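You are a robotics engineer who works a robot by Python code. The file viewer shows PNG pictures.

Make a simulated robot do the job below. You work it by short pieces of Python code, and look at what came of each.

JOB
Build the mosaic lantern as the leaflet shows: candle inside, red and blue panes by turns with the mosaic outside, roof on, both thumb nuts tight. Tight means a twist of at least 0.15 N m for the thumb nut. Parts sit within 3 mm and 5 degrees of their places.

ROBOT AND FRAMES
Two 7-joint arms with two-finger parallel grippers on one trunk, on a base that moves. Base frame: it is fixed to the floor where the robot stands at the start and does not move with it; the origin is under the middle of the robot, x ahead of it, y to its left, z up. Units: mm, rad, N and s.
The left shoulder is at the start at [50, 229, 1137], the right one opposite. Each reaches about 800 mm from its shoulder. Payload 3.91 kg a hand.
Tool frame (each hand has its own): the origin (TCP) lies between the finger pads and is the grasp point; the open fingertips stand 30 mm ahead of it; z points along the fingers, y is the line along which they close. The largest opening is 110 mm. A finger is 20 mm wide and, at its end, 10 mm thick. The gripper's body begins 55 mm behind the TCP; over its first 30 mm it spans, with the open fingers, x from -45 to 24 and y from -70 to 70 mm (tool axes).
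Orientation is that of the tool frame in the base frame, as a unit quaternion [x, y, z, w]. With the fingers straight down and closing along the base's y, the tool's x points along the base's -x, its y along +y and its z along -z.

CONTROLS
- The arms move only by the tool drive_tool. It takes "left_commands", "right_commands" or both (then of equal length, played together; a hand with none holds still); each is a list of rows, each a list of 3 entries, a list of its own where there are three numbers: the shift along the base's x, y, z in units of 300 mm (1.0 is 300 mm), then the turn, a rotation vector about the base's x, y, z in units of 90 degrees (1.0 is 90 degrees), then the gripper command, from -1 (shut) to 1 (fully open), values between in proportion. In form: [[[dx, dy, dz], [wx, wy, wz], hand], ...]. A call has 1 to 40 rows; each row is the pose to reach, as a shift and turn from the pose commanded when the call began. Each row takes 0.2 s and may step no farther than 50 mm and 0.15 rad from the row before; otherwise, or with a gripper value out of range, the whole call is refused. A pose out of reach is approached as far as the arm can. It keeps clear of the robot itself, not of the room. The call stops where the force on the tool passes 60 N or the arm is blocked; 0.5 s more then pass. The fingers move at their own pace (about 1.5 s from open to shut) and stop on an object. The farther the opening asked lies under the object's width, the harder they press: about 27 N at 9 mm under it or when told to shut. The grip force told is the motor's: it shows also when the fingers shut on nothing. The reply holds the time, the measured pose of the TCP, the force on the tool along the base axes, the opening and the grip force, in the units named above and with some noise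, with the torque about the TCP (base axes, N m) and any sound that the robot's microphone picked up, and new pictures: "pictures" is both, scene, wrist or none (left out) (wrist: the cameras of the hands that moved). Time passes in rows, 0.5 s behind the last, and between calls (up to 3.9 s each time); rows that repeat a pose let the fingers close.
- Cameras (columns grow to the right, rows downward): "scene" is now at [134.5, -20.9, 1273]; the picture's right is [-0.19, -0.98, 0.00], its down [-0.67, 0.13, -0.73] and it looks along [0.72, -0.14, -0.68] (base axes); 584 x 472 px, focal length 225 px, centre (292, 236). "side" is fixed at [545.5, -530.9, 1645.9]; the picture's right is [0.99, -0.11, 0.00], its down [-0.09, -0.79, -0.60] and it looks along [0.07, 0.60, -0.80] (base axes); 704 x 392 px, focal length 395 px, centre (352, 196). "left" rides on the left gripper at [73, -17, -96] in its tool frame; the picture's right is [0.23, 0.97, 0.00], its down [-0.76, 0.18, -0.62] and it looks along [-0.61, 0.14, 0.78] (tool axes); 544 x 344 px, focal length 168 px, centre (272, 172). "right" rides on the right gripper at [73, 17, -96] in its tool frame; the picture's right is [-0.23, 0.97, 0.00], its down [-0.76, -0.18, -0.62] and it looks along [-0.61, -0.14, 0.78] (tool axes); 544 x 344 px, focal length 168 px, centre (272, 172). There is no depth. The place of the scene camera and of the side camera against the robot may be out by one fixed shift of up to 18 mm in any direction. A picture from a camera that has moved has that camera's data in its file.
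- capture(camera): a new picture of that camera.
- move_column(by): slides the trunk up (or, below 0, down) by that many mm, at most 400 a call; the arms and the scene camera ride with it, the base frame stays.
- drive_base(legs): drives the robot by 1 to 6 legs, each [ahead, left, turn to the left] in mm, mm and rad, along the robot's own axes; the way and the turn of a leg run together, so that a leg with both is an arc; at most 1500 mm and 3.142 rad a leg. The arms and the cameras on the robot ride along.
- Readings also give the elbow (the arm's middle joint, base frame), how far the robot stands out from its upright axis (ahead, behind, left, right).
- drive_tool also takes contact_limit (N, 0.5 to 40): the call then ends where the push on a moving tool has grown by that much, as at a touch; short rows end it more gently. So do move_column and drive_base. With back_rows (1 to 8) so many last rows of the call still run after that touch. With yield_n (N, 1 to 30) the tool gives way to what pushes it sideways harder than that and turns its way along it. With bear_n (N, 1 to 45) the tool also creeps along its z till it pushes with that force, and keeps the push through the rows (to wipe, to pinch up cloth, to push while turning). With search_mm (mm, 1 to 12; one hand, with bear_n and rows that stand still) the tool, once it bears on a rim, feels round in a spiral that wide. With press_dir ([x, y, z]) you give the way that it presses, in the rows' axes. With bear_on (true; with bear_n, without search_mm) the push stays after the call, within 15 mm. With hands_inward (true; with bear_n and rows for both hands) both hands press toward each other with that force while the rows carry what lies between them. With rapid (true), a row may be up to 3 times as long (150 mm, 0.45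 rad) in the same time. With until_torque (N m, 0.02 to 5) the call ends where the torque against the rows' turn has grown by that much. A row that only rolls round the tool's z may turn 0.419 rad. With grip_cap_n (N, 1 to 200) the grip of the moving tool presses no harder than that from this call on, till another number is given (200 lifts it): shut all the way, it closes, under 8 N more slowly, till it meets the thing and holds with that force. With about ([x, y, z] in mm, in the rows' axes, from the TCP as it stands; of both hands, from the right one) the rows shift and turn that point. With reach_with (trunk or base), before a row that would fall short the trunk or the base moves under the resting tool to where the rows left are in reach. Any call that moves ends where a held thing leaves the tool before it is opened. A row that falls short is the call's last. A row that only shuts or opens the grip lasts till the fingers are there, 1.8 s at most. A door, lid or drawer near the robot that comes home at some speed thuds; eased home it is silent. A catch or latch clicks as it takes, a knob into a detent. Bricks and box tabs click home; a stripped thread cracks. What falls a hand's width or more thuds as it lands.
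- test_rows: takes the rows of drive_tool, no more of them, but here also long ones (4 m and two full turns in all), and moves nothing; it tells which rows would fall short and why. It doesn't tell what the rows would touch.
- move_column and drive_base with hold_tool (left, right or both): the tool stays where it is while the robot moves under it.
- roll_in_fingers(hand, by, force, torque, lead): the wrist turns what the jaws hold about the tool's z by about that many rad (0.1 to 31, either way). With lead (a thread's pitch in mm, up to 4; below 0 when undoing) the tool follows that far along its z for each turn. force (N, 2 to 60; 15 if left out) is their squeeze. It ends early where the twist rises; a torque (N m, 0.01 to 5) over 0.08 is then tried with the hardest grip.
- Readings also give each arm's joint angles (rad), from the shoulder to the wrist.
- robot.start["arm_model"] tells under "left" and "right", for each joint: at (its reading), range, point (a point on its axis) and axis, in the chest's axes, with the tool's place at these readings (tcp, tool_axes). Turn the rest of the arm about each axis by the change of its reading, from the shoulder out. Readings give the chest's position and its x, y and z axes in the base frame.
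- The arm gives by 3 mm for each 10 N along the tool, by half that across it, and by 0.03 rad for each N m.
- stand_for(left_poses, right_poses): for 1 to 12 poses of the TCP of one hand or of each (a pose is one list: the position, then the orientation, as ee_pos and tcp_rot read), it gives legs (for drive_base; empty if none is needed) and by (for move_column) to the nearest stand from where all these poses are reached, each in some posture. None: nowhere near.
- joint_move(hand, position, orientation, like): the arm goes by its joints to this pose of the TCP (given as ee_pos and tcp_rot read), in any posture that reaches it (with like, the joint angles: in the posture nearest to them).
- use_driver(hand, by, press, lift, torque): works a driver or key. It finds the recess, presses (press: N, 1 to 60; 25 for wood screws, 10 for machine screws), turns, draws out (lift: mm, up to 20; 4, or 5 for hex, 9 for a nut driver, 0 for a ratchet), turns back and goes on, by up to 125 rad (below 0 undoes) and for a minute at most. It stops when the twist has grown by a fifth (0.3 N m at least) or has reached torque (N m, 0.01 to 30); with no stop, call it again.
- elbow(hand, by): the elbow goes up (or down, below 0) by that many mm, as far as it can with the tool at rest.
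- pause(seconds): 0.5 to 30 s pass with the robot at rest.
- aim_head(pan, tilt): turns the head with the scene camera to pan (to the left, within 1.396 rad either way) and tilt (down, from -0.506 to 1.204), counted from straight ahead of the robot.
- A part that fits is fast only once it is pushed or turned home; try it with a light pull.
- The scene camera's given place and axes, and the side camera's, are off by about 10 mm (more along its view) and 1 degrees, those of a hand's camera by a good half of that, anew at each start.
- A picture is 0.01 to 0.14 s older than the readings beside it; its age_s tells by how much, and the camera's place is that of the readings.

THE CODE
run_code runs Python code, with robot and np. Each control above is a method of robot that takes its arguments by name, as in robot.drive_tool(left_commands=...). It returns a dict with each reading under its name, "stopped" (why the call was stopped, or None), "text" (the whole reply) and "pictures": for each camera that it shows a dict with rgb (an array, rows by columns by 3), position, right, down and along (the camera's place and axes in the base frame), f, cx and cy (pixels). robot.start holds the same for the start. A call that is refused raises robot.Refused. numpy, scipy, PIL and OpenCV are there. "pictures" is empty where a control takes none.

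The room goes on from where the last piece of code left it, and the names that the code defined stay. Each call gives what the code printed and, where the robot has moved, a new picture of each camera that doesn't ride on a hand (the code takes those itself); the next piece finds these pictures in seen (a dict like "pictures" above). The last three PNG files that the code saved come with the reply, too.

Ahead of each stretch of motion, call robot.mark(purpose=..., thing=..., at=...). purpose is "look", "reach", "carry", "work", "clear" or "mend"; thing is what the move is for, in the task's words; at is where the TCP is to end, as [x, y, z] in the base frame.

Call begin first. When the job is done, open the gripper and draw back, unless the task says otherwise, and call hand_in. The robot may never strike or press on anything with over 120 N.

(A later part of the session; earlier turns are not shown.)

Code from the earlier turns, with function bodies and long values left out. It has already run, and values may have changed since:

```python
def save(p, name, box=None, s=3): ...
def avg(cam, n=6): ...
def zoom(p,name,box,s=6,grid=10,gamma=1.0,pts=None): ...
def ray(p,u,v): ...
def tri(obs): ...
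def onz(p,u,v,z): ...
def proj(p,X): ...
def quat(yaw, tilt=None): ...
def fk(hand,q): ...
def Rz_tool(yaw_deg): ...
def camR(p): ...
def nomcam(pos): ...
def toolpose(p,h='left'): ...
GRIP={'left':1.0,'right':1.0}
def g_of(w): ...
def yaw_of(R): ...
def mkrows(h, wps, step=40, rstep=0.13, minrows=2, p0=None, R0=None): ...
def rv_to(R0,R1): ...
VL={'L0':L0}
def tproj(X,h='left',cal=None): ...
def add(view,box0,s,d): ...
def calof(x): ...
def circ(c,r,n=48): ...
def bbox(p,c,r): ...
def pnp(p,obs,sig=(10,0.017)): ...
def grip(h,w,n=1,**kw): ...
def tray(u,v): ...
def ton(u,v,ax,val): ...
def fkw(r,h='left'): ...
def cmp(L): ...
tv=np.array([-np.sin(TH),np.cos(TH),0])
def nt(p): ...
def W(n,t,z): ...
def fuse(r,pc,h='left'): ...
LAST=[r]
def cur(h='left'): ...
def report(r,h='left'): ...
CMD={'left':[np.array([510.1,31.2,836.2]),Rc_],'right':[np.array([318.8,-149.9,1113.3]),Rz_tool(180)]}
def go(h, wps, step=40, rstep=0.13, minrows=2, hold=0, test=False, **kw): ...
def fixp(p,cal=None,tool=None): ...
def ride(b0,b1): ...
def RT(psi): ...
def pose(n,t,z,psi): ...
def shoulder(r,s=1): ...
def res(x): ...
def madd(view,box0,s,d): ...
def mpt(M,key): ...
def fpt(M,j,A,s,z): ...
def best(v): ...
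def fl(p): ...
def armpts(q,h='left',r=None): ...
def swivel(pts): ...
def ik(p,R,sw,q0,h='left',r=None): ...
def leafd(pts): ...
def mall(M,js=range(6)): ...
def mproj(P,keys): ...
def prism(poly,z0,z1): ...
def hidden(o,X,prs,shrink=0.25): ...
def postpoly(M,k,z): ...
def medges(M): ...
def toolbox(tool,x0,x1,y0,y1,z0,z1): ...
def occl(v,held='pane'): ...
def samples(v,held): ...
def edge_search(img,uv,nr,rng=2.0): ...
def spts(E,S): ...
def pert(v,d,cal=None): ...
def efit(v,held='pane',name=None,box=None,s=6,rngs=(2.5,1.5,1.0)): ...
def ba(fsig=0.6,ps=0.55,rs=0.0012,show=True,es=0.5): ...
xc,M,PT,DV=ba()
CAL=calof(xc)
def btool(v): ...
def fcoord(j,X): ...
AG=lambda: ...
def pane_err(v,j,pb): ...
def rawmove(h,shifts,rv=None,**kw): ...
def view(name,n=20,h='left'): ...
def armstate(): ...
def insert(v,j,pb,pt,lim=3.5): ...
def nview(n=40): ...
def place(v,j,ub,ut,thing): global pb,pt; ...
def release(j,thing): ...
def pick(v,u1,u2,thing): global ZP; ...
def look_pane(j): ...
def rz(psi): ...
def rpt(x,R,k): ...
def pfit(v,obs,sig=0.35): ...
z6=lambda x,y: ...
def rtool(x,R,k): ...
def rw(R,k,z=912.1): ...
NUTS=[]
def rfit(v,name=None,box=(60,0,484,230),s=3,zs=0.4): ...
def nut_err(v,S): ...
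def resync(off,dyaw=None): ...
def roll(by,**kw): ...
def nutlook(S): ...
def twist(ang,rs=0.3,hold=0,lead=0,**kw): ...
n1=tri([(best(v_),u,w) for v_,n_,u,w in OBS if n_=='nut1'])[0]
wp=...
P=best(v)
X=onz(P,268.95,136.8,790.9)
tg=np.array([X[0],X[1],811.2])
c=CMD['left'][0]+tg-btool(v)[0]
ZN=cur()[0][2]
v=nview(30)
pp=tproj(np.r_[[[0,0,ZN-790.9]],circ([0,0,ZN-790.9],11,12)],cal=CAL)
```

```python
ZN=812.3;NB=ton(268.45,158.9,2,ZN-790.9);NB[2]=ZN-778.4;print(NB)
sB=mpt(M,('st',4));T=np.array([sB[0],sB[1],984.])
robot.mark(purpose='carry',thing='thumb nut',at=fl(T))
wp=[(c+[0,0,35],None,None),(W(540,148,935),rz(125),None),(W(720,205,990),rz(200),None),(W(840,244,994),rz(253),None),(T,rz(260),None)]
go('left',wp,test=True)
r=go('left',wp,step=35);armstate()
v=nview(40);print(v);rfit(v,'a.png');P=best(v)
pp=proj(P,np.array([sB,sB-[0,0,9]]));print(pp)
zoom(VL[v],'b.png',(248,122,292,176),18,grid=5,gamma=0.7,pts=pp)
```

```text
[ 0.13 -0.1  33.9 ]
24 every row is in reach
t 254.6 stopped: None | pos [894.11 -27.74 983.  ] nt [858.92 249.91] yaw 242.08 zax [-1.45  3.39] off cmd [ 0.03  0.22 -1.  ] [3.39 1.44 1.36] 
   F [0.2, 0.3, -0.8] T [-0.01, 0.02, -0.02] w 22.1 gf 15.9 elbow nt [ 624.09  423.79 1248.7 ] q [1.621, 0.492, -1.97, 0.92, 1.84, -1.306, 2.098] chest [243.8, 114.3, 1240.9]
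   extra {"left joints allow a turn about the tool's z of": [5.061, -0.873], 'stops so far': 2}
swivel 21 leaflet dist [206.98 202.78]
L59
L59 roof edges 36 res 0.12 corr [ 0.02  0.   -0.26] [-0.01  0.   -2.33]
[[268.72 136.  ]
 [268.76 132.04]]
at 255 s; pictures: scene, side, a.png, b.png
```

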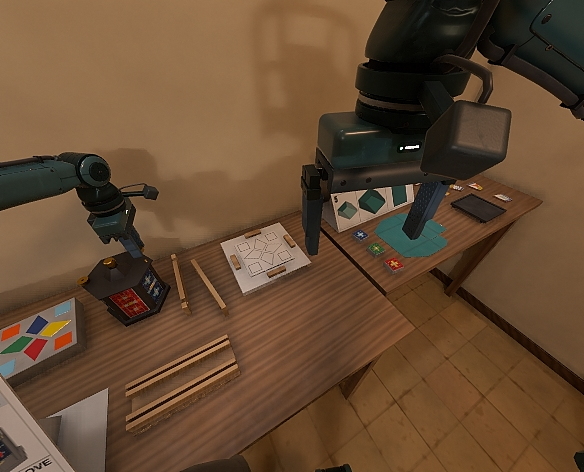

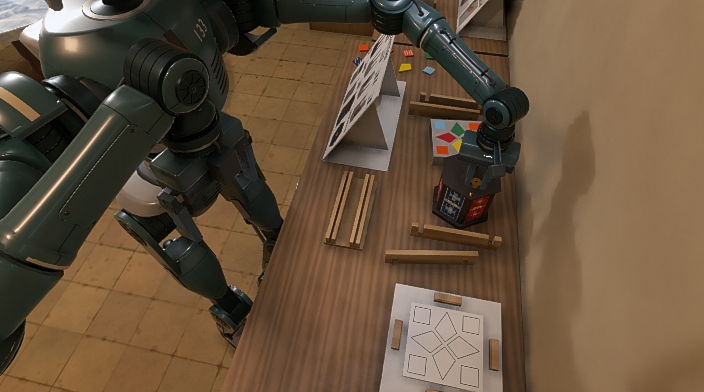

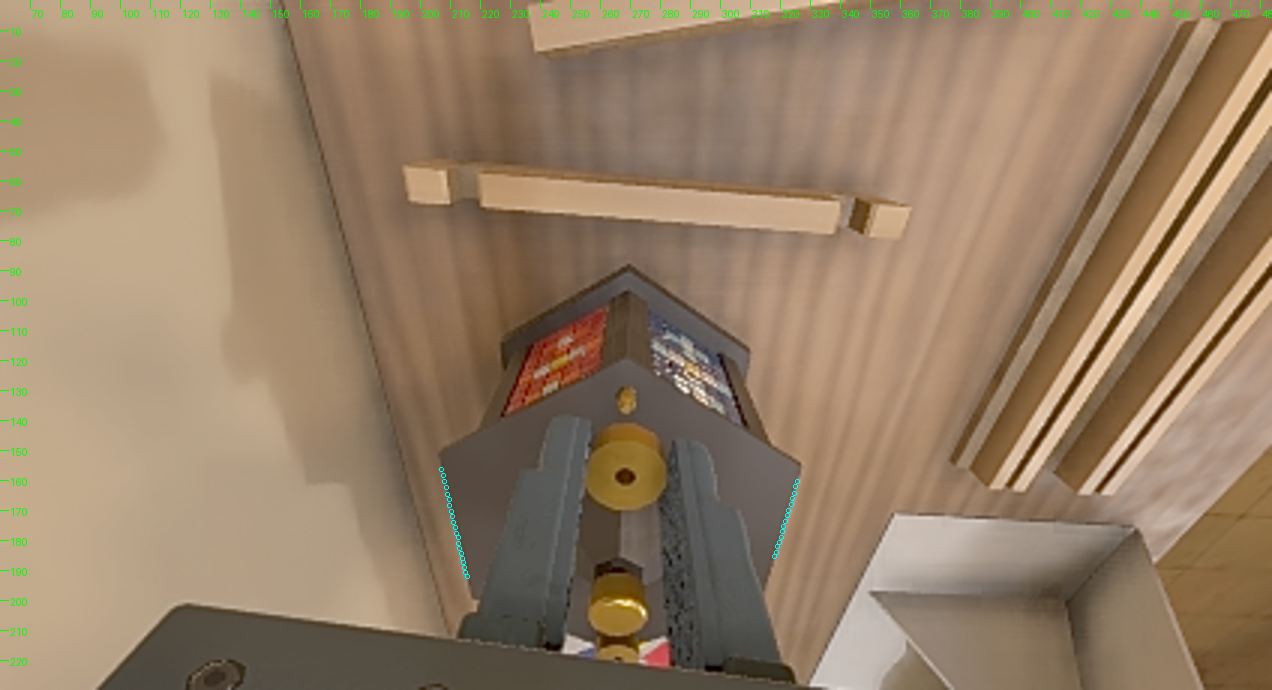

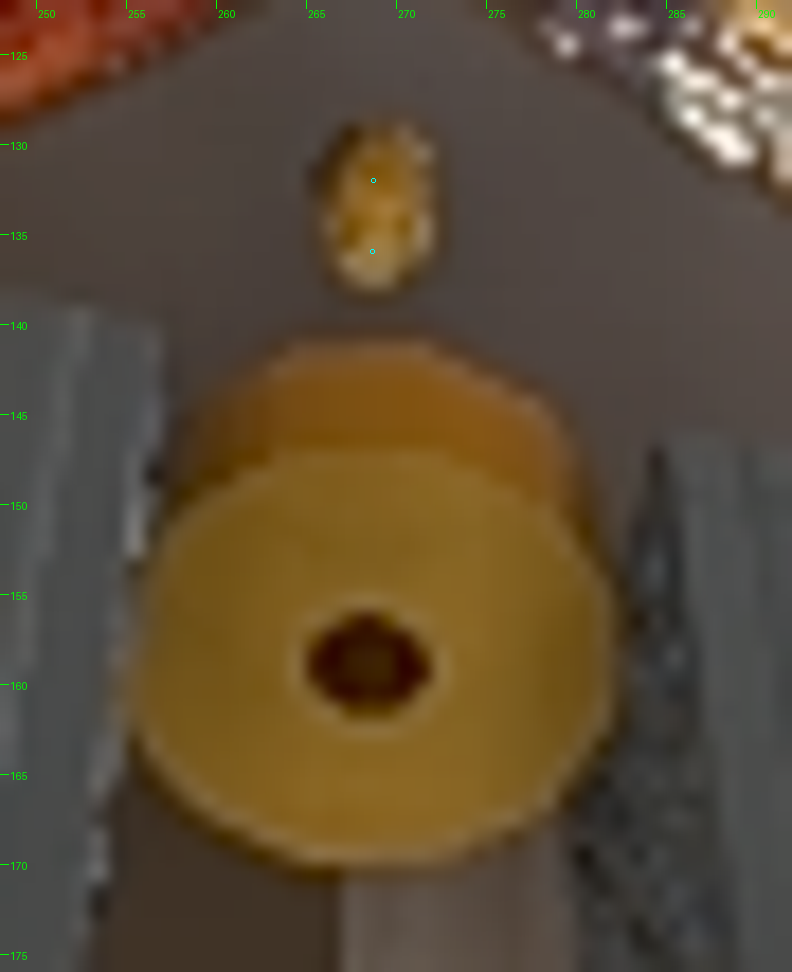

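```python
SB=(onz(P,268.7,136.2,921.1)+onz(P,269.0,131.7,912.1))/2;SB[2]=921.1;print(nt(SB),nt(sB))
KP=np.array([rw(79.36,3),rw(79.36,3,908.1),rw(79.36,2),rw(79.36,4),mpt(M,('bc',4)),mpt(M,('pb',4))])
zoom(VL[v],'b.png',(245,82,295,142),14,grid=5,gamma=0.6,pts=proj(P,KP))
e=nut_err(v,SB)
tg=CMD['left'][0]+e+[0,0,2.5]
robot.mark(purpose='carry',thing='thumb nut',at=fl(tg))
r=go('left',[(tg,None,None)],step=9)
v=nview(40);rfit(v);e=nut_err(v,SB)
zoom(VL[v],'a.png',(245,86,295,146),14,grid=5,gamma=0.6,pts=proj(best(v),KP))
```

```text
[858.85 249.59 921.1 ] [858.96 249.69 921.07]
L59 stud - nut [ -0.08  -0.27 -27.74] tilt [-1.44  3.39]
t 255.9 stopped: None | pos [893.93 -27.88 958.51] nt [858.8  249.72] yaw 242.06 zax [-0.84  4.22] off cmd [ 0.02  0.3  -0.26] [4.22 0.83 0.97] 
   F [0.6, 0.6, -0.6] T [-0.01, -0.01, 0.01] w 22.1 gf 16.2 elbow nt [ 625.63  415.15 1237.6 ] q [1.59, 0.473, -2.009, 0.894, 1.861, -1.255, 2.086] chest [244.7, 114.3, 1240.1]
   extra {"left joints allow a turn about the tool's z of": [5.061, -0.873], 'stops so far': 2}
L60 roof edges 35 res 0.11 corr [-0.24 -0.   -0.93] [-0.02  0.01  1.33]
L60 stud - nut [ 0.28 -0.1  -2.57] tilt [-0.85  4.2 ]
at 256 s; pictures: scene, side, b.png, a.png
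```

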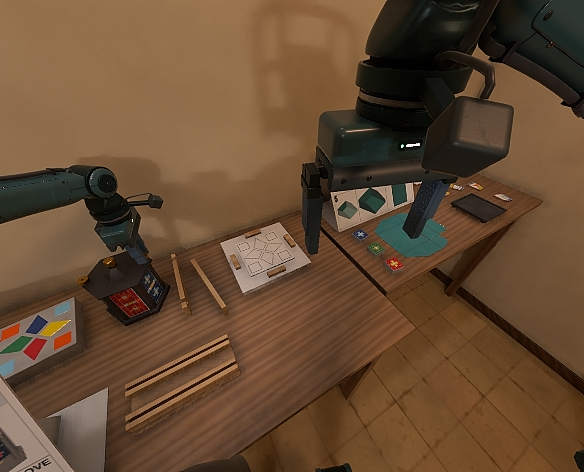

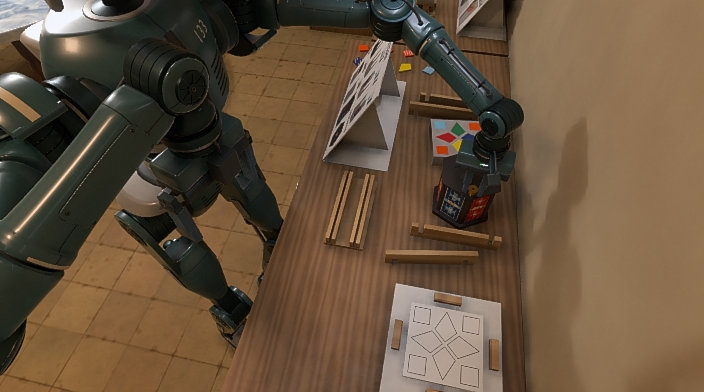

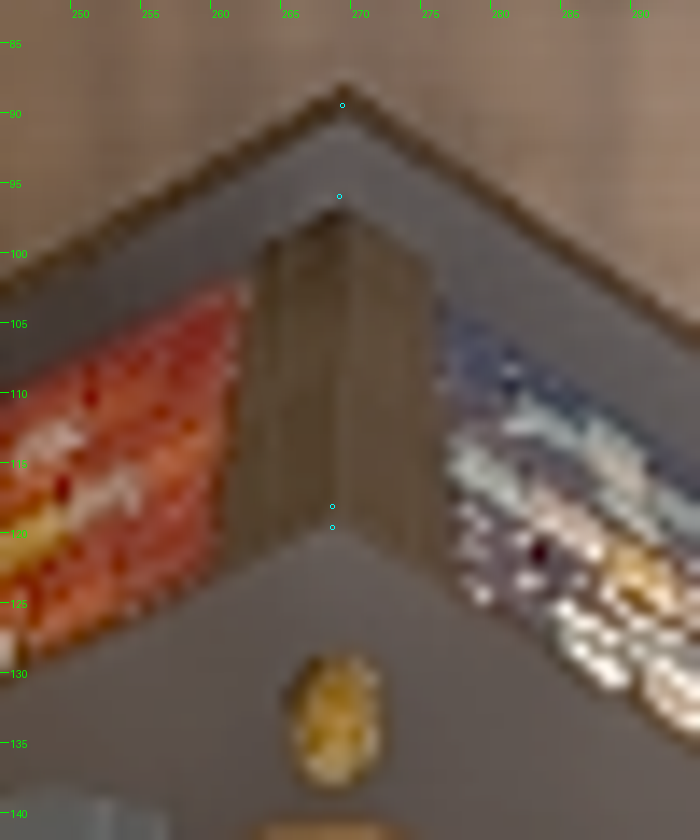

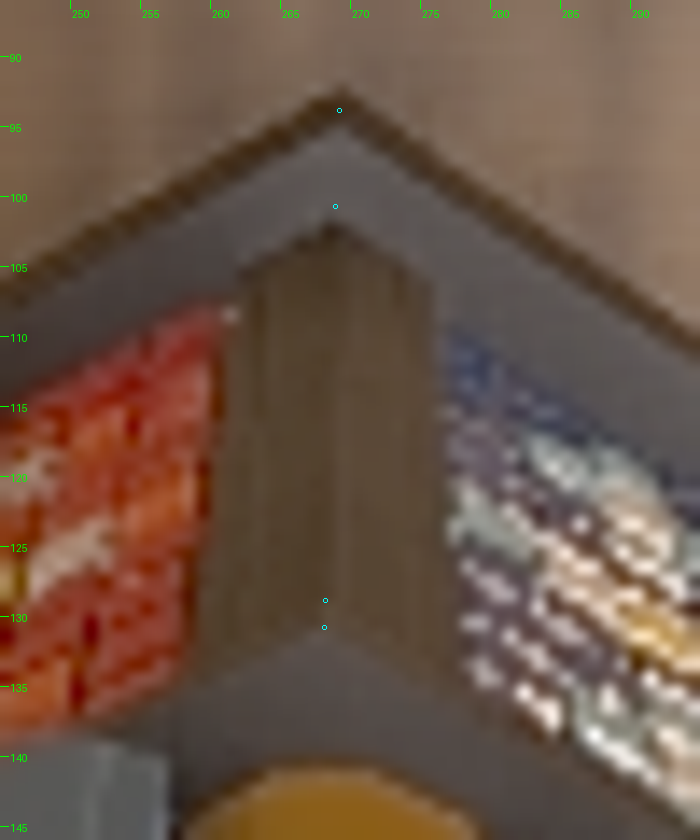

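```python
ee=e.copy()+tv*0.2;ee[2]=0
robot.mark(purpose='carry',thing='thumb nut',at=fl([SB[0],SB[1],950]))
d=np.linspace(0,9,8)[1:]
r=rawmove('left',[ee*min(1,z/2)-[0,0,z] for z in d],contact_limit=4)
v=nview(30);rfit(v);e=nut_err(v,SB)
assert e[2]>3.8
robot.mark(purpose='work',thing='thumb nut',at=fl([SB[0],SB[1],946]))
r=twist(3.5,bear_n=4,until_torque=0.15);armstate()
NUTS.append(4)
v=nutlook(SB)
```

```text
t 257.5 stopped: None | pos [894.82 -27.68 950.  ] nt [859.58 250.18] yaw 242.04 zax [-0.2   3.74] off cmd [0.61 0.5  0.23] [3.74 0.2  0.78] 
   F [-0.3, 1.6, 0.9] T [0.01, 0.05, 0.02] w 22.1 gf 16.0 elbow nt [ 624.77  413.61 1232.2 ] q [1.571, 0.466, -2.005, 0.876, 1.857, -1.246, 2.079] chest [244.5, 114.5, 1240.2]
   extra {"left joints allow a turn about the tool's z of": [5.061, -0.873], 'stops so far': 2}
L61 roof edges 32 res 0.11 corr [-0.72 -0.02 -0.59] [-0.02  0.01  0.61]
L61 stud - nut [-0.04 -0.54  5.6 ] tilt [-0.21  3.72]
t 260.4 stopped: None | pos [894.16 -27.96 948.99] nt [859.04 249.72] yaw 41.51 zax [-2.54 -5.12] off cmd [-0.05  0.22 -1.4 ] [0. 0. 0.] 
   F [-0.7, 0.0, 4.5] T [0.09, 0.05, 0.02] w 22.1 gf 15.9 elbow nt [ 619.86  425.47 1199.8 ] q [1.44, 0.503, -1.682, 0.88, 1.599, -1.36, -1.405] chest [244.2, 114.4, 1240.2]
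   extra {"left joints allow a turn about the tool's z of": [1.571, -4.363], 'stops so far': 2}
turned deg 200.53196690080216
swivel 6 leaflet dist [162.18 159.92]
L62 roof edges 98 res 0.12 corr [-0.17  0.55 -0.18] [ 0.13 -0.07  0.66]
L62 stud - nut [ 0.02 -0.65  6.19] tilt [-2.46 -4.99]
at 260 s; pictures: scene, side, b.png, a.png
```

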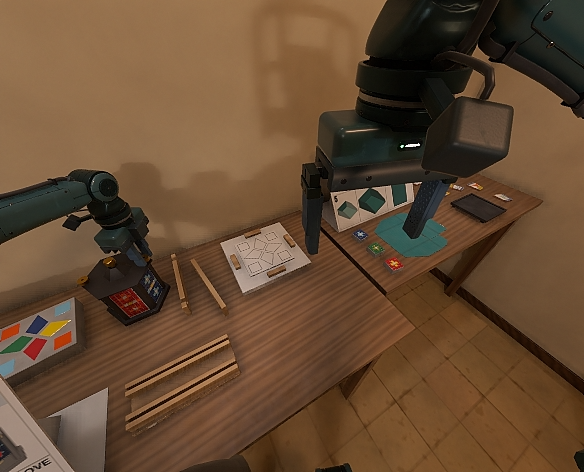

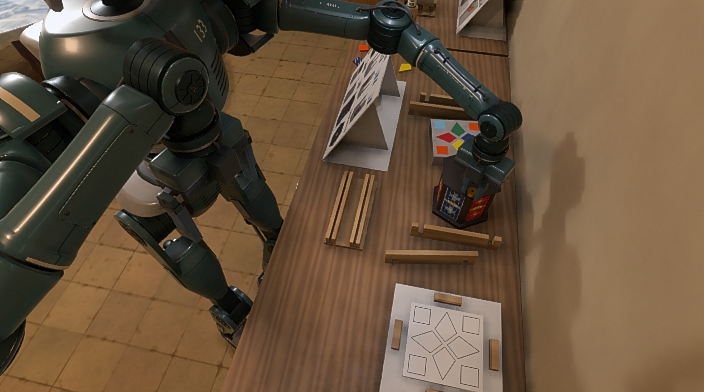

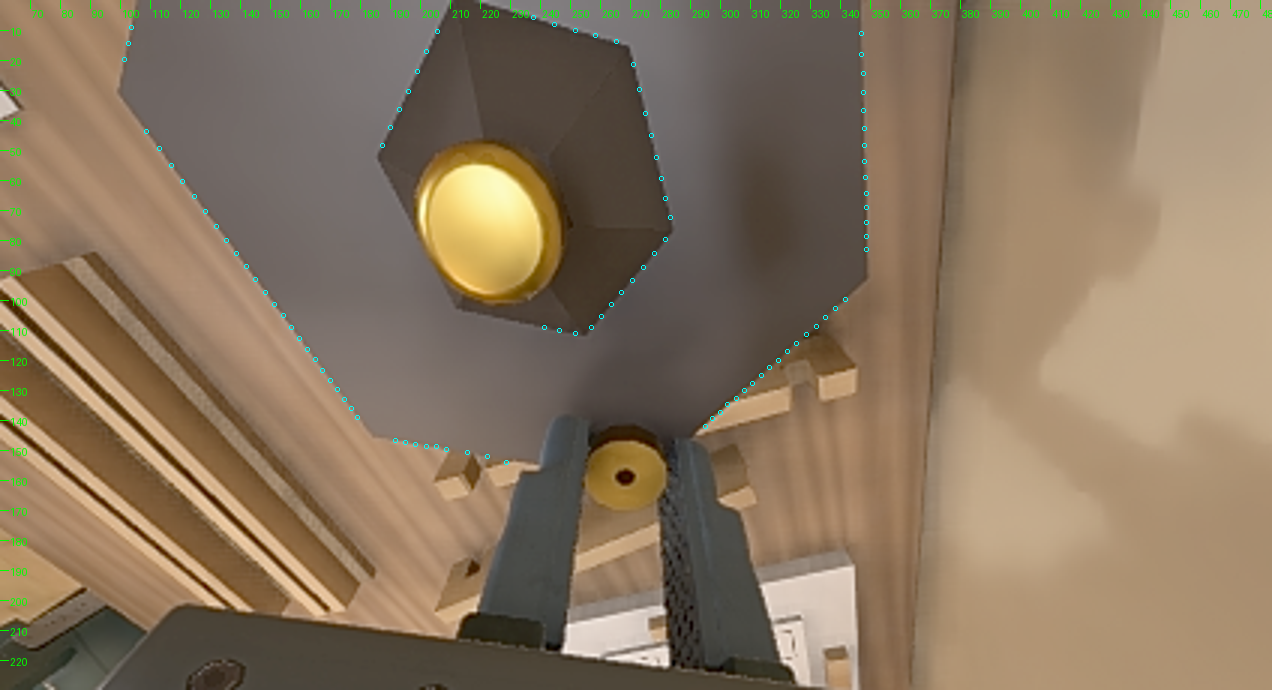

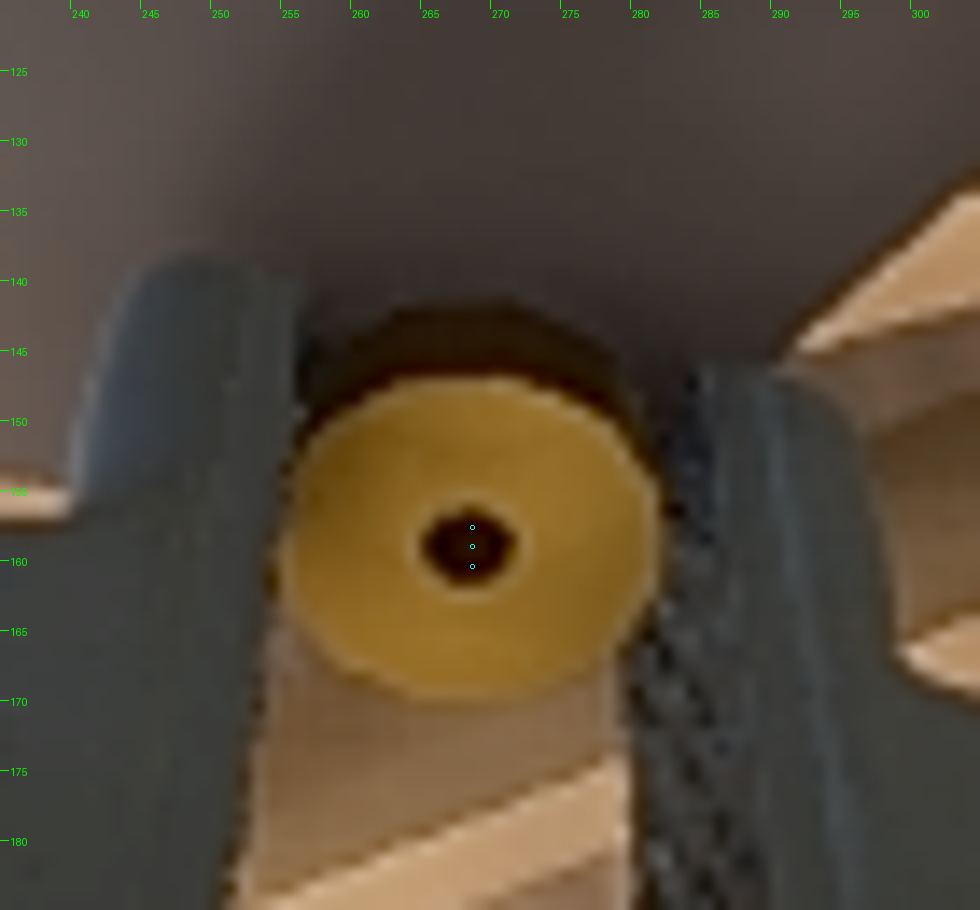

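```python
def wind_back(ang):
    n=int(np.ceil(ang/0.4));go_=g_of(33)
    rows=[[[0,0,0],[0,0,0],go_]]+[[[0,0,0],[0,0,float(ang*(i+1)/n/(np.pi/2))],go_] for i in range(n)]
    rows+=[[rows[-1][0],rows[-1][1],-1.0]]
    r=robot.drive_tool(left_commands=rows);LAST[0]=r;GRIP['left']=-1.0
    p,R=cur();CMD['left']=[np.r_[CMD['left'][0][:2],p[2]+1.4],R];report(r);return r
def leafmin(): return leafd(armpts(np.array(LAST[0]['left_joint angles']))[2]).min()
TOT=0
for i in range(3):
    r=wind_back(3.85);armstate()
    if r['stopped'] or not 19<r['left_width']<24 or leafmin()<135: break
    r=twist(3.85,rs=0.39,lead=0.8,until_torque=0.11);armstate();TOT+=3.85
    if r['stopped'] or leafmin()<135: break
v=nutlook(SB);print(TOT)
```

```text
t 264.8 stopped: None | pos [894.66 -28.03 947.06] nt [859.53 249.81] yaw 262.29 zax [-2.14  0.09] off cmd [ 0.44  0.15 -1.4 ] [0. 0. 0.] 
   F [0.4, -0.6, 0.1] T [0.0, 0.01, -0.01] w 22.1 gf 16.4 elbow nt [ 621.28  420.78 1201.4 ] q [1.442, 0.499, -1.695, 0.876, 1.604, -1.356, 2.449] chest [244.7, 114.3, 1240.4]
   extra {"left joints allow a turn about the tool's z of": [5.411, -0.524], 'stops so far': 2}
swivel 7 leaflet dist [162.44 160.1 ]
t 267.3 stopped: None | pos [893.43 -27.41 945.85] nt [858.17 250.02] yaw 41.51 zax [-3.88 -3.42] off cmd [-0.79  0.78 -1.4 ] [0. 0. 0.] 
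   F [-2.2, -1.7, -0.2] T [-0.06, -0.02, -0.02] w 22.1 gf 16.0 elbow nt [ 620.4   425.75 1201.2 ] q [1.433, 0.501, -1.681, 0.876, 1.595, -1.358, -1.407] chest [244.3, 115.9, 1239.4]
   extra {"left joints allow a turn about the tool's z of": [1.571, -4.363], 'stops so far': 2}
turned deg 220.77503588707702
swivel 6 leaflet dist [159.3  156.81]
t 271.2 stopped: None | pos [894.04 -26.93 946.94] nt [858.6  250.66] yaw 262.25 zax [-1.88  2.55] off cmd [-0.18  1.25 -1.4 ] [0. 0. 0.] 
   F [-2.5, 0.9, -0.5] T [-0.01, 0.01, 0.02] w 21.6 gf 16.4 elbow nt [ 623.5  421.4 1202.3] q [1.443, 0.496, -1.703, 0.871, 1.609, -1.354, 2.447] chest [244.2, 116.2, 1239.1]
   extra {"left joints allow a turn about the tool's z of": [5.411, -0.524], 'stops so far': 2}
swivel 7 leaflet dist [161.28 158.67]
t 273.8 stopped: None | pos [894.78 -26.8  946.25] nt [859.27 251.01] yaw 41.62 zax [-2.12  0.1 ] off cmd [ 0.56  1.38 -1.4 ] [0. 0. 0.] 
   F [-2.2, 1.9, 1.2] T [0.03, 0.05, 0.03] w 20.3 gf 15.3 elbow nt [ 622.67  424.28 1198.6 ] q [1.431, 0.499, -1.676, 0.873, 1.588, -1.361, -1.405] chest [244.2, 116.2, 1239.0]
   extra {"left joints allow a turn about the tool's z of": [1.571, -4.363], 'stops so far': 2}
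turned deg 220.62646374774317
swivel 6 leaflet dist [158.38 155.95]
t 277.9 stopped: None | pos [894.16 -27.97 946.6 ] nt [859.04 249.71] yaw 262.06 zax [-1.61  2.32] off cmd [-0.05  0.21 -1.4 ] [0. 0. 0.] 
   F [0.3, 0.3, -0.2] T [0.02, -0.03, -0.02] w 20.3 gf 15.7 elbow nt [ 620.68  425.53 1197.9 ] q [1.436, 0.497, -1.689, 0.874, 1.597, -1.358, 2.445] chest [244.5, 115.0, 1239.7]
   extra {"left joints allow a turn about the tool's z of": [5.411, -0.524], 'stops so far': 2}
swivel 7 leaflet dist [160.11 157.7 ]
t 280.3 stopped: None | pos [893.64 -28.06 945.81] nt [858.58 249.47] yaw 41.48 zax [-3.41 -1.24] off cmd [-0.57  0.13 -1.4 ] [0. 0. 0.] 
   F [-2.2, -0.9, 0.9] T [0.01, 0.01, 0.05] w 20.3 gf 15.8 elbow nt [ 620.4   421.23 1198.1 ] q [1.433, 0.499, -1.681, 0.873, 1.595, -1.358, -1.407] chest [244.3, 114.9, 1239.6]
   extra {"left joints allow a turn about the tool's z of": [1.571, -4.363], 'stops so far': 2}
turned deg 220.5766382237927
swivel 6 leaflet dist [159.46 157.1 ]
L63 roof edges 98 res 0.13 corr [ 0.45  0.88 -0.7 ] [ 0.05 -0.06  0.72]
L63 stud - nut [-0.06 -0.85  9.89] tilt [-3.35 -1.19]
11.55
at 280 s; pictures: scene, side, b.png, a.png
```

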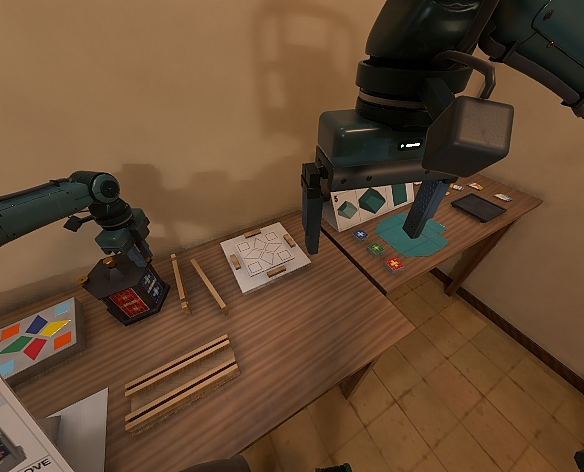

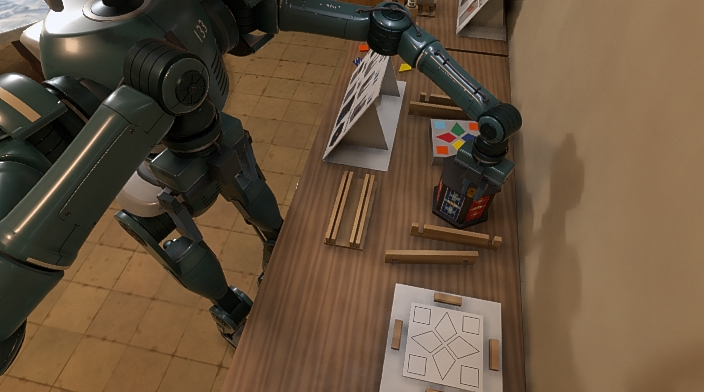

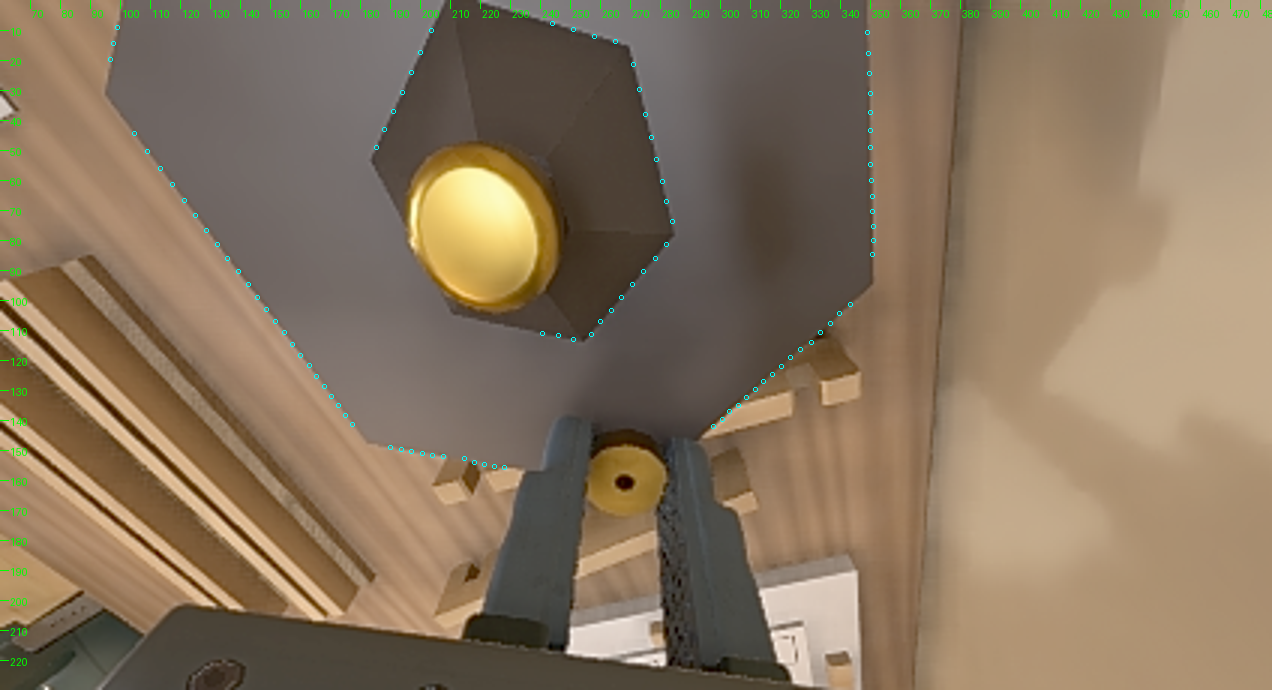

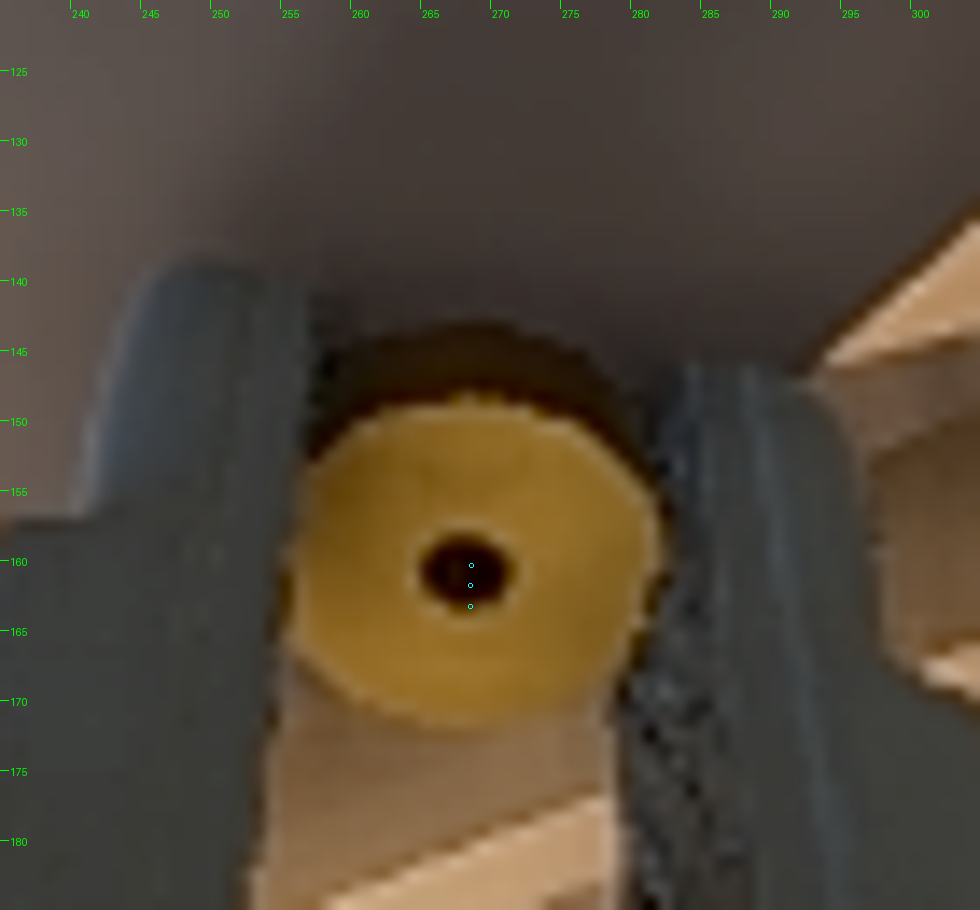

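```python
for i in range(4):
    r=wind_back(3.85)
    if r['stopped'] or not 19<r['left_width']<24 or leafmin()<135: break
    r=twist(3.85,rs=0.39 if i==0 else 0.25,lead=0.8,until_torque=0.11);armstate();TOT+=3.85
    if r['stopped'] or leafmin()<135 or cur()[0][2]<943.3: break
v=nutlook(SB);print(TOT)
```

```text
t 284.4 stopped: None | pos [894.34 -27.73 946.23] nt [859.13 249.99] yaw 262.38 zax [-1.8   3.26] off cmd [ 0.12  0.45 -1.4 ] [0. 0. 0.] 
   F [-0.1, 0.9, 0.4] T [-0.04, 0.02, 0.03] w 20.3 gf 16.1 elbow nt [ 622.01  425.64 1198.5 ] q [1.436, 0.496, -1.688, 0.871, 1.597, -1.36, 2.449] chest [244.4, 115.0, 1239.2]
   extra {"left joints allow a turn about the tool's z of": [5.411, -0.524], 'stops so far': 2}
t 286.9 stopped: None | pos [893.94 -27.93 945.83] nt [858.82 249.67] yaw 41.72 zax [-2.36 -2.95] off cmd [-0.28  0.25 -1.4 ] [0. 0. 0.] 
   F [-1.0, 0.4, 1.0] T [-0.04, 0.02, 0.02] w 20.3 gf 15.8 elbow nt [ 621.61  426.25 1200.9 ] q [1.433, 0.501, -1.684, 0.876, 1.595, -1.353, -1.401] chest [244.3, 114.3, 1240.7]
   extra {"left joints allow a turn about the tool's z of": [1.571, -4.363], 'stops so far': 2}
turned deg 220.65901303395142
swivel 6 leaflet dist [160.43 157.98]
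t 290.8 stopped: None | pos [893.64 -27.53 945.96] nt [858.41 249.97] yaw 262.33 zax [-2.26  1.8 ] off cmd [-0.57  0.65 -1.4 ] [0. 0. 0.] 
   F [-0.7, -0.2, 0.8] T [-0.05, -0.01, -0.06] w 20.3 gf 15.6 elbow nt [ 621.74  422.93 1202.4 ] q [1.44, 0.496, -1.703, 0.871, 1.609, -1.351, 2.447] chest [244.3, 114.3, 1240.5]
   extra {"left joints allow a turn about the tool's z of": [5.411, -0.524], 'stops so far': 2}
t 294.4 stopped: None | pos [894.24 -27.75 944.84] nt [859.05 249.94] yaw 41.53 zax [ 0.57 -1.45] off cmd [ 0.02  0.43 -1.4 ] [0. 0. 0.] 
   F [-2.3, -1.6, 0.2] T [-0.03, 0.04, 0.0] w 20.3 gf 15.8 elbow nt [ 622.62  422.16 1194.3 ] q [1.415, 0.501, -1.646, 0.874, 1.562, -1.367, -1.403] chest [244.0, 114.2, 1240.6]
   extra {"left joints allow a turn about the tool's z of": [1.571, -4.363], 'stops so far': 2}
turned deg 220.79954114282995
swivel 5 leaflet dist [156.12 153.97]
t 298.3 stopped: None | pos [893.7  -27.04 945.33] nt [858.32 250.46] yaw 262.30 zax [-5.56  2.36] off cmd [-0.51  1.15 -1.4 ] [0. 0. 0.] 
   F [-1.0, -0.1, -0.1] T [0.02, -0.04, -0.04] w 20.3 gf 18.0 elbow nt [ 619.42  426.17 1197.3 ] q [1.433, 0.494, -1.681, 0.864, 1.595, -1.363, 2.443] chest [242.8, 114.4, 1238.1]
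   extra {"left joints allow a turn about the tool's z of": [5.411, -0.524], 'stops so far': 2}
t 301.2 stopped: stopped in row 11 (left hand): the torque grew by the amount asked; the commanded pose is now the measured one | pos [893.21 -27.9  945.12] nt [858.11 249.48] yaw 120.46 zax [0.16 2.48] off cmd [-1.01  0.29 -1.4 ] [0. 0. 0.] 
   F [0.5, -0.9, 0.0] T [0.02, -0.08, -0.13] w 20.3 gf 17.4 elbow nt [ 618.57  422.64 1197.9 ] q [1.424, 0.497, -1.662, 0.873, 1.573, -1.367, -0.024] chest [242.8, 114.4, 1237.9]
   extra {"left joints allow a turn about the tool's z of": [2.967, -2.967], 'stops so far': 2, 'stopped in row 11 (left hand)': 'the torque grew by the amount asked; the commanded pose is now the measured one'}
turned deg 141.83888471894852
swivel 5 leaflet dist [155.33 153.05]
L64 roof edges 107 res 0.13 corr [ 0.99  0.9  -0.27] [0.06 0.22 2.89]
L64 stud - nut [-0.06 -0.89 10.16] tilt [-0.07  2.54]
23.1
at 301 s; pictures: scene, side, b.png, a.png
```

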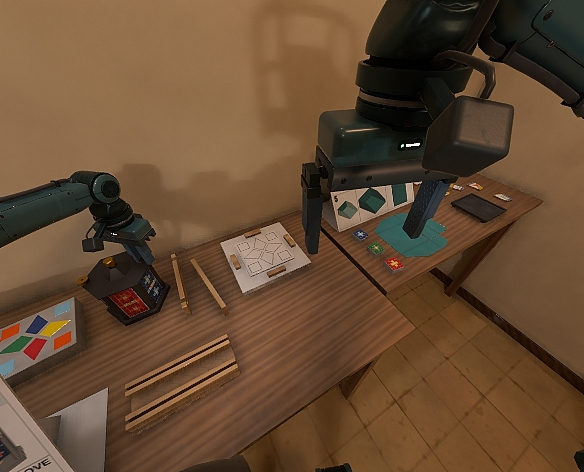

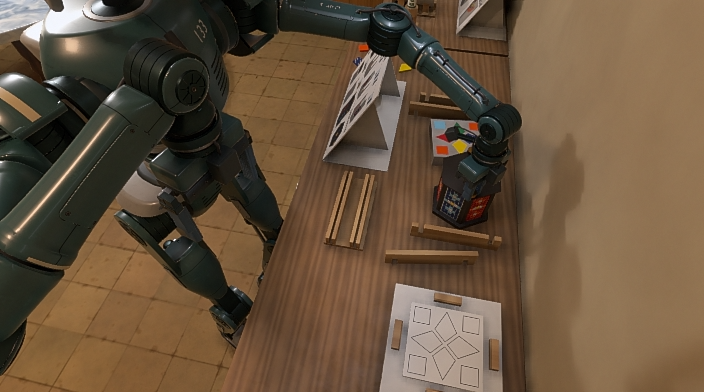

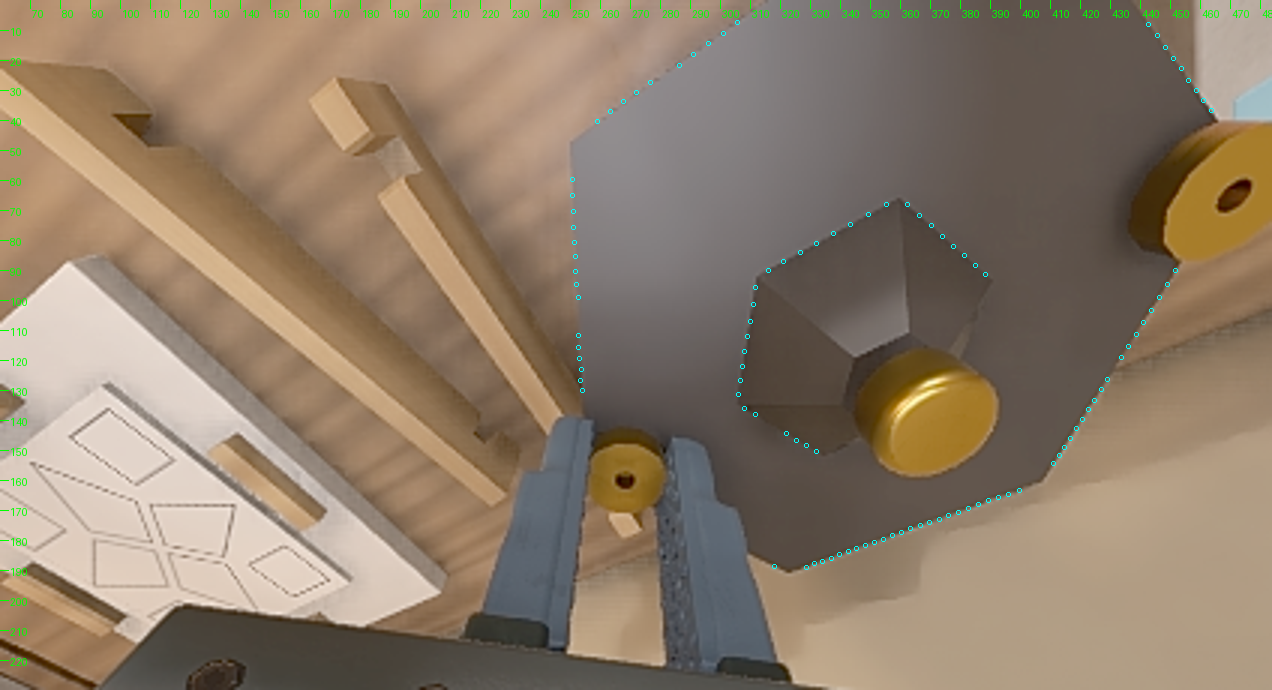

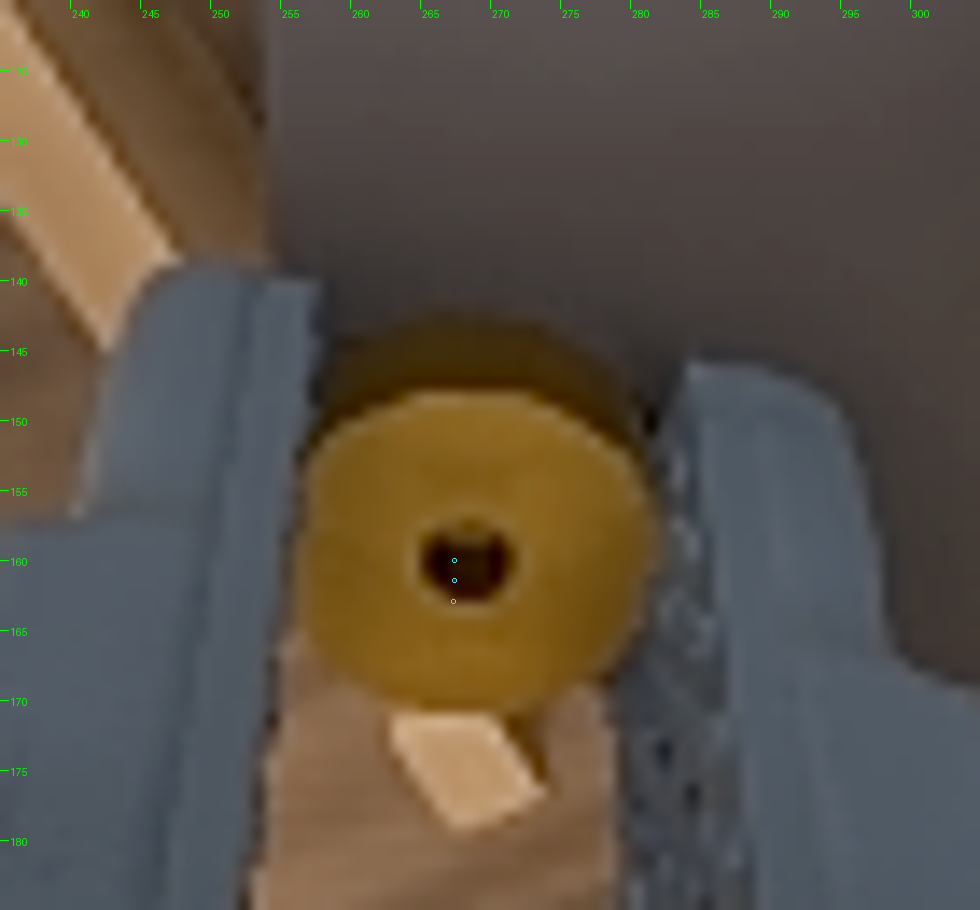

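```python
robot.mark(purpose='work',thing='thumb nut',at=fl([SB[0],SB[1],945]))
r=twist(0.3,rs=0.04,until_torque=0.5,grip_cap_n=200)
v=nutlook(SB);armstate()
```

```text
t 303.4 stopped: None | pos [893.26 -27.71 944.83] nt [858.1  249.68] yaw 103.88 zax [-0.57  1.11] off cmd [-0.96  0.47 -1.4 ] [0. 0. 0.] 
   F [-0.7, -1.1, -0.4] T [-0.02, -0.05, 0.25] w 20.4 gf 26.6 elbow nt [ 621.49  423.69 1196.6 ] q [1.417, 0.499, -1.644, 0.874, 1.56, -1.372, -0.314] chest [242.8, 114.4, 1237.9]
   extra {"left joints allow a turn about the tool's z of": [2.618, -3.316], 'stops so far': 2}
turned deg 16.58026303419298
L65 roof edges 103 res 0.13 corr [0.75 0.73 0.13] [0.05 0.14 0.7 ]
L65 stud - nut [ 0.19 -0.91 10.04] tilt [-0.72  1.15]
swivel 4 leaflet dist [153.77 151.65]
at 303 s; pictures: scene, side, b.png, a.png
```

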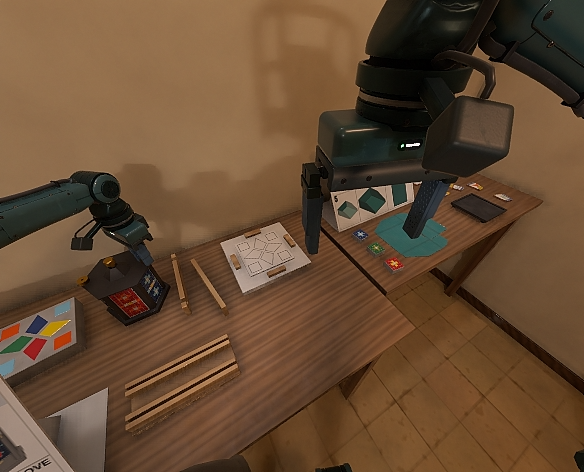

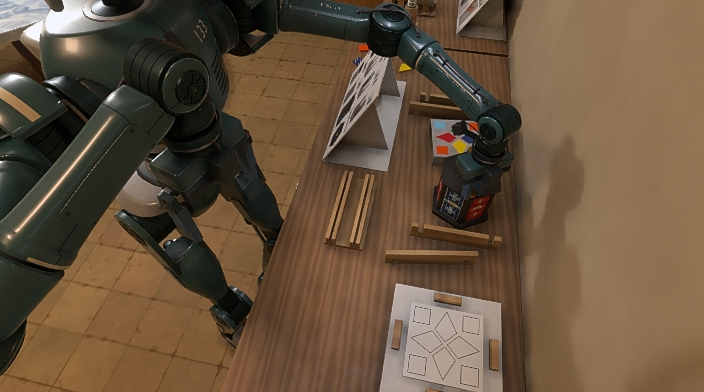

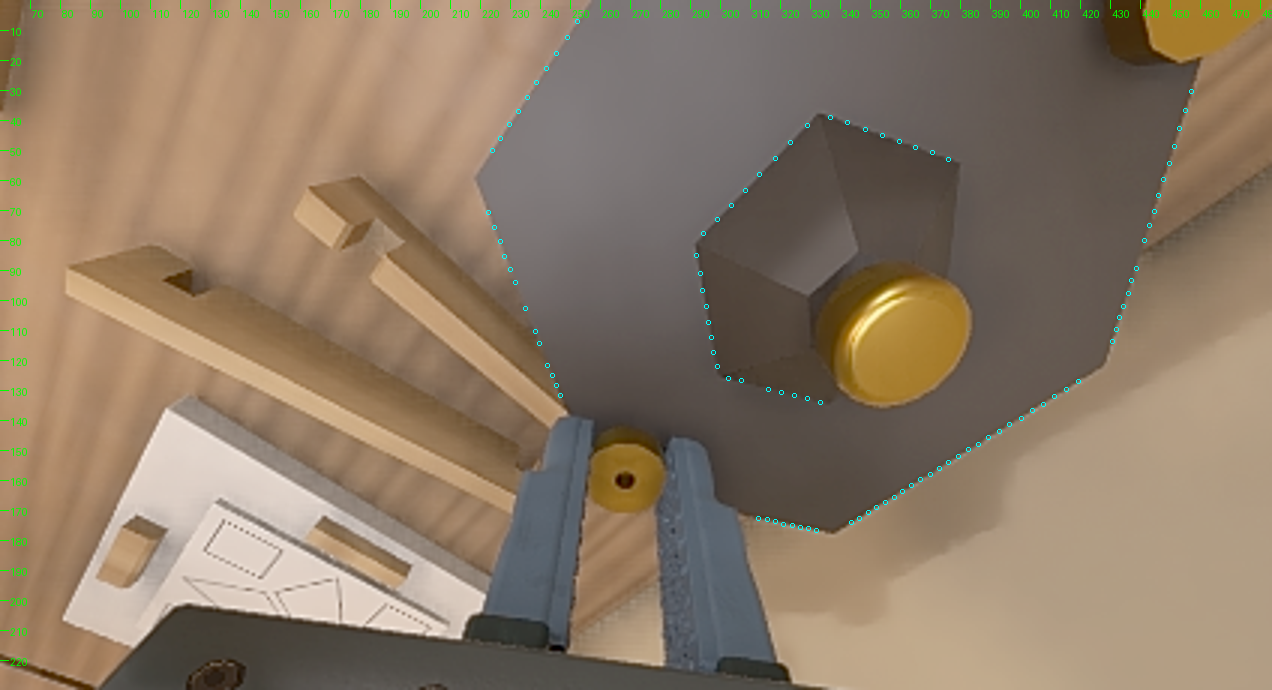

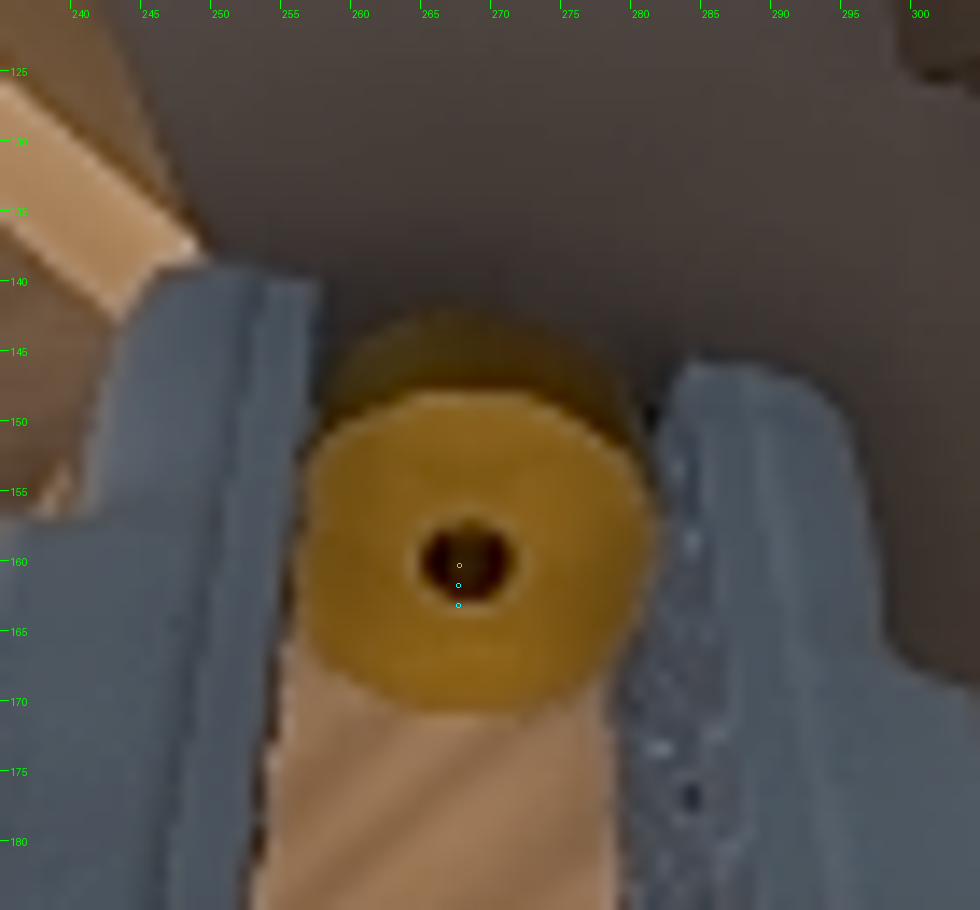

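```python
r=twist(0.12,rs=0.03,until_torque=0.25)
v=nutlook(SB)
```

```text
t 304.4 stopped: None | pos [893.03 -27.63 944.99] nt [857.86 249.69] yaw 97.27 zax [-0.05  1.11] off cmd [-1.19  0.56 -1.4 ] [0. 0. 0.] 
   F [-0.2, 0.3, -0.2] T [-0.01, 0.0, 0.33] w 20.4 gf 26.7 elbow nt [ 618.85  422.1  1195.9 ] q [1.414, 0.499, -1.637, 0.874, 1.555, -1.375, -0.429] chest [242.7, 114.4, 1237.9]
   extra {"left joints allow a turn about the tool's z of": [2.443, -3.316], 'stops so far': 2}
turned deg 6.606946187861567
L66 roof edges 109 res 0.13 corr [ 1.02  0.59 -0.18] [0.02 0.07 0.89]
L66 stud - nut [ 0.13 -0.8  10.18] tilt [-0.12  1.13]
at 304 s; pictures: scene, side, b.png, a.png
```

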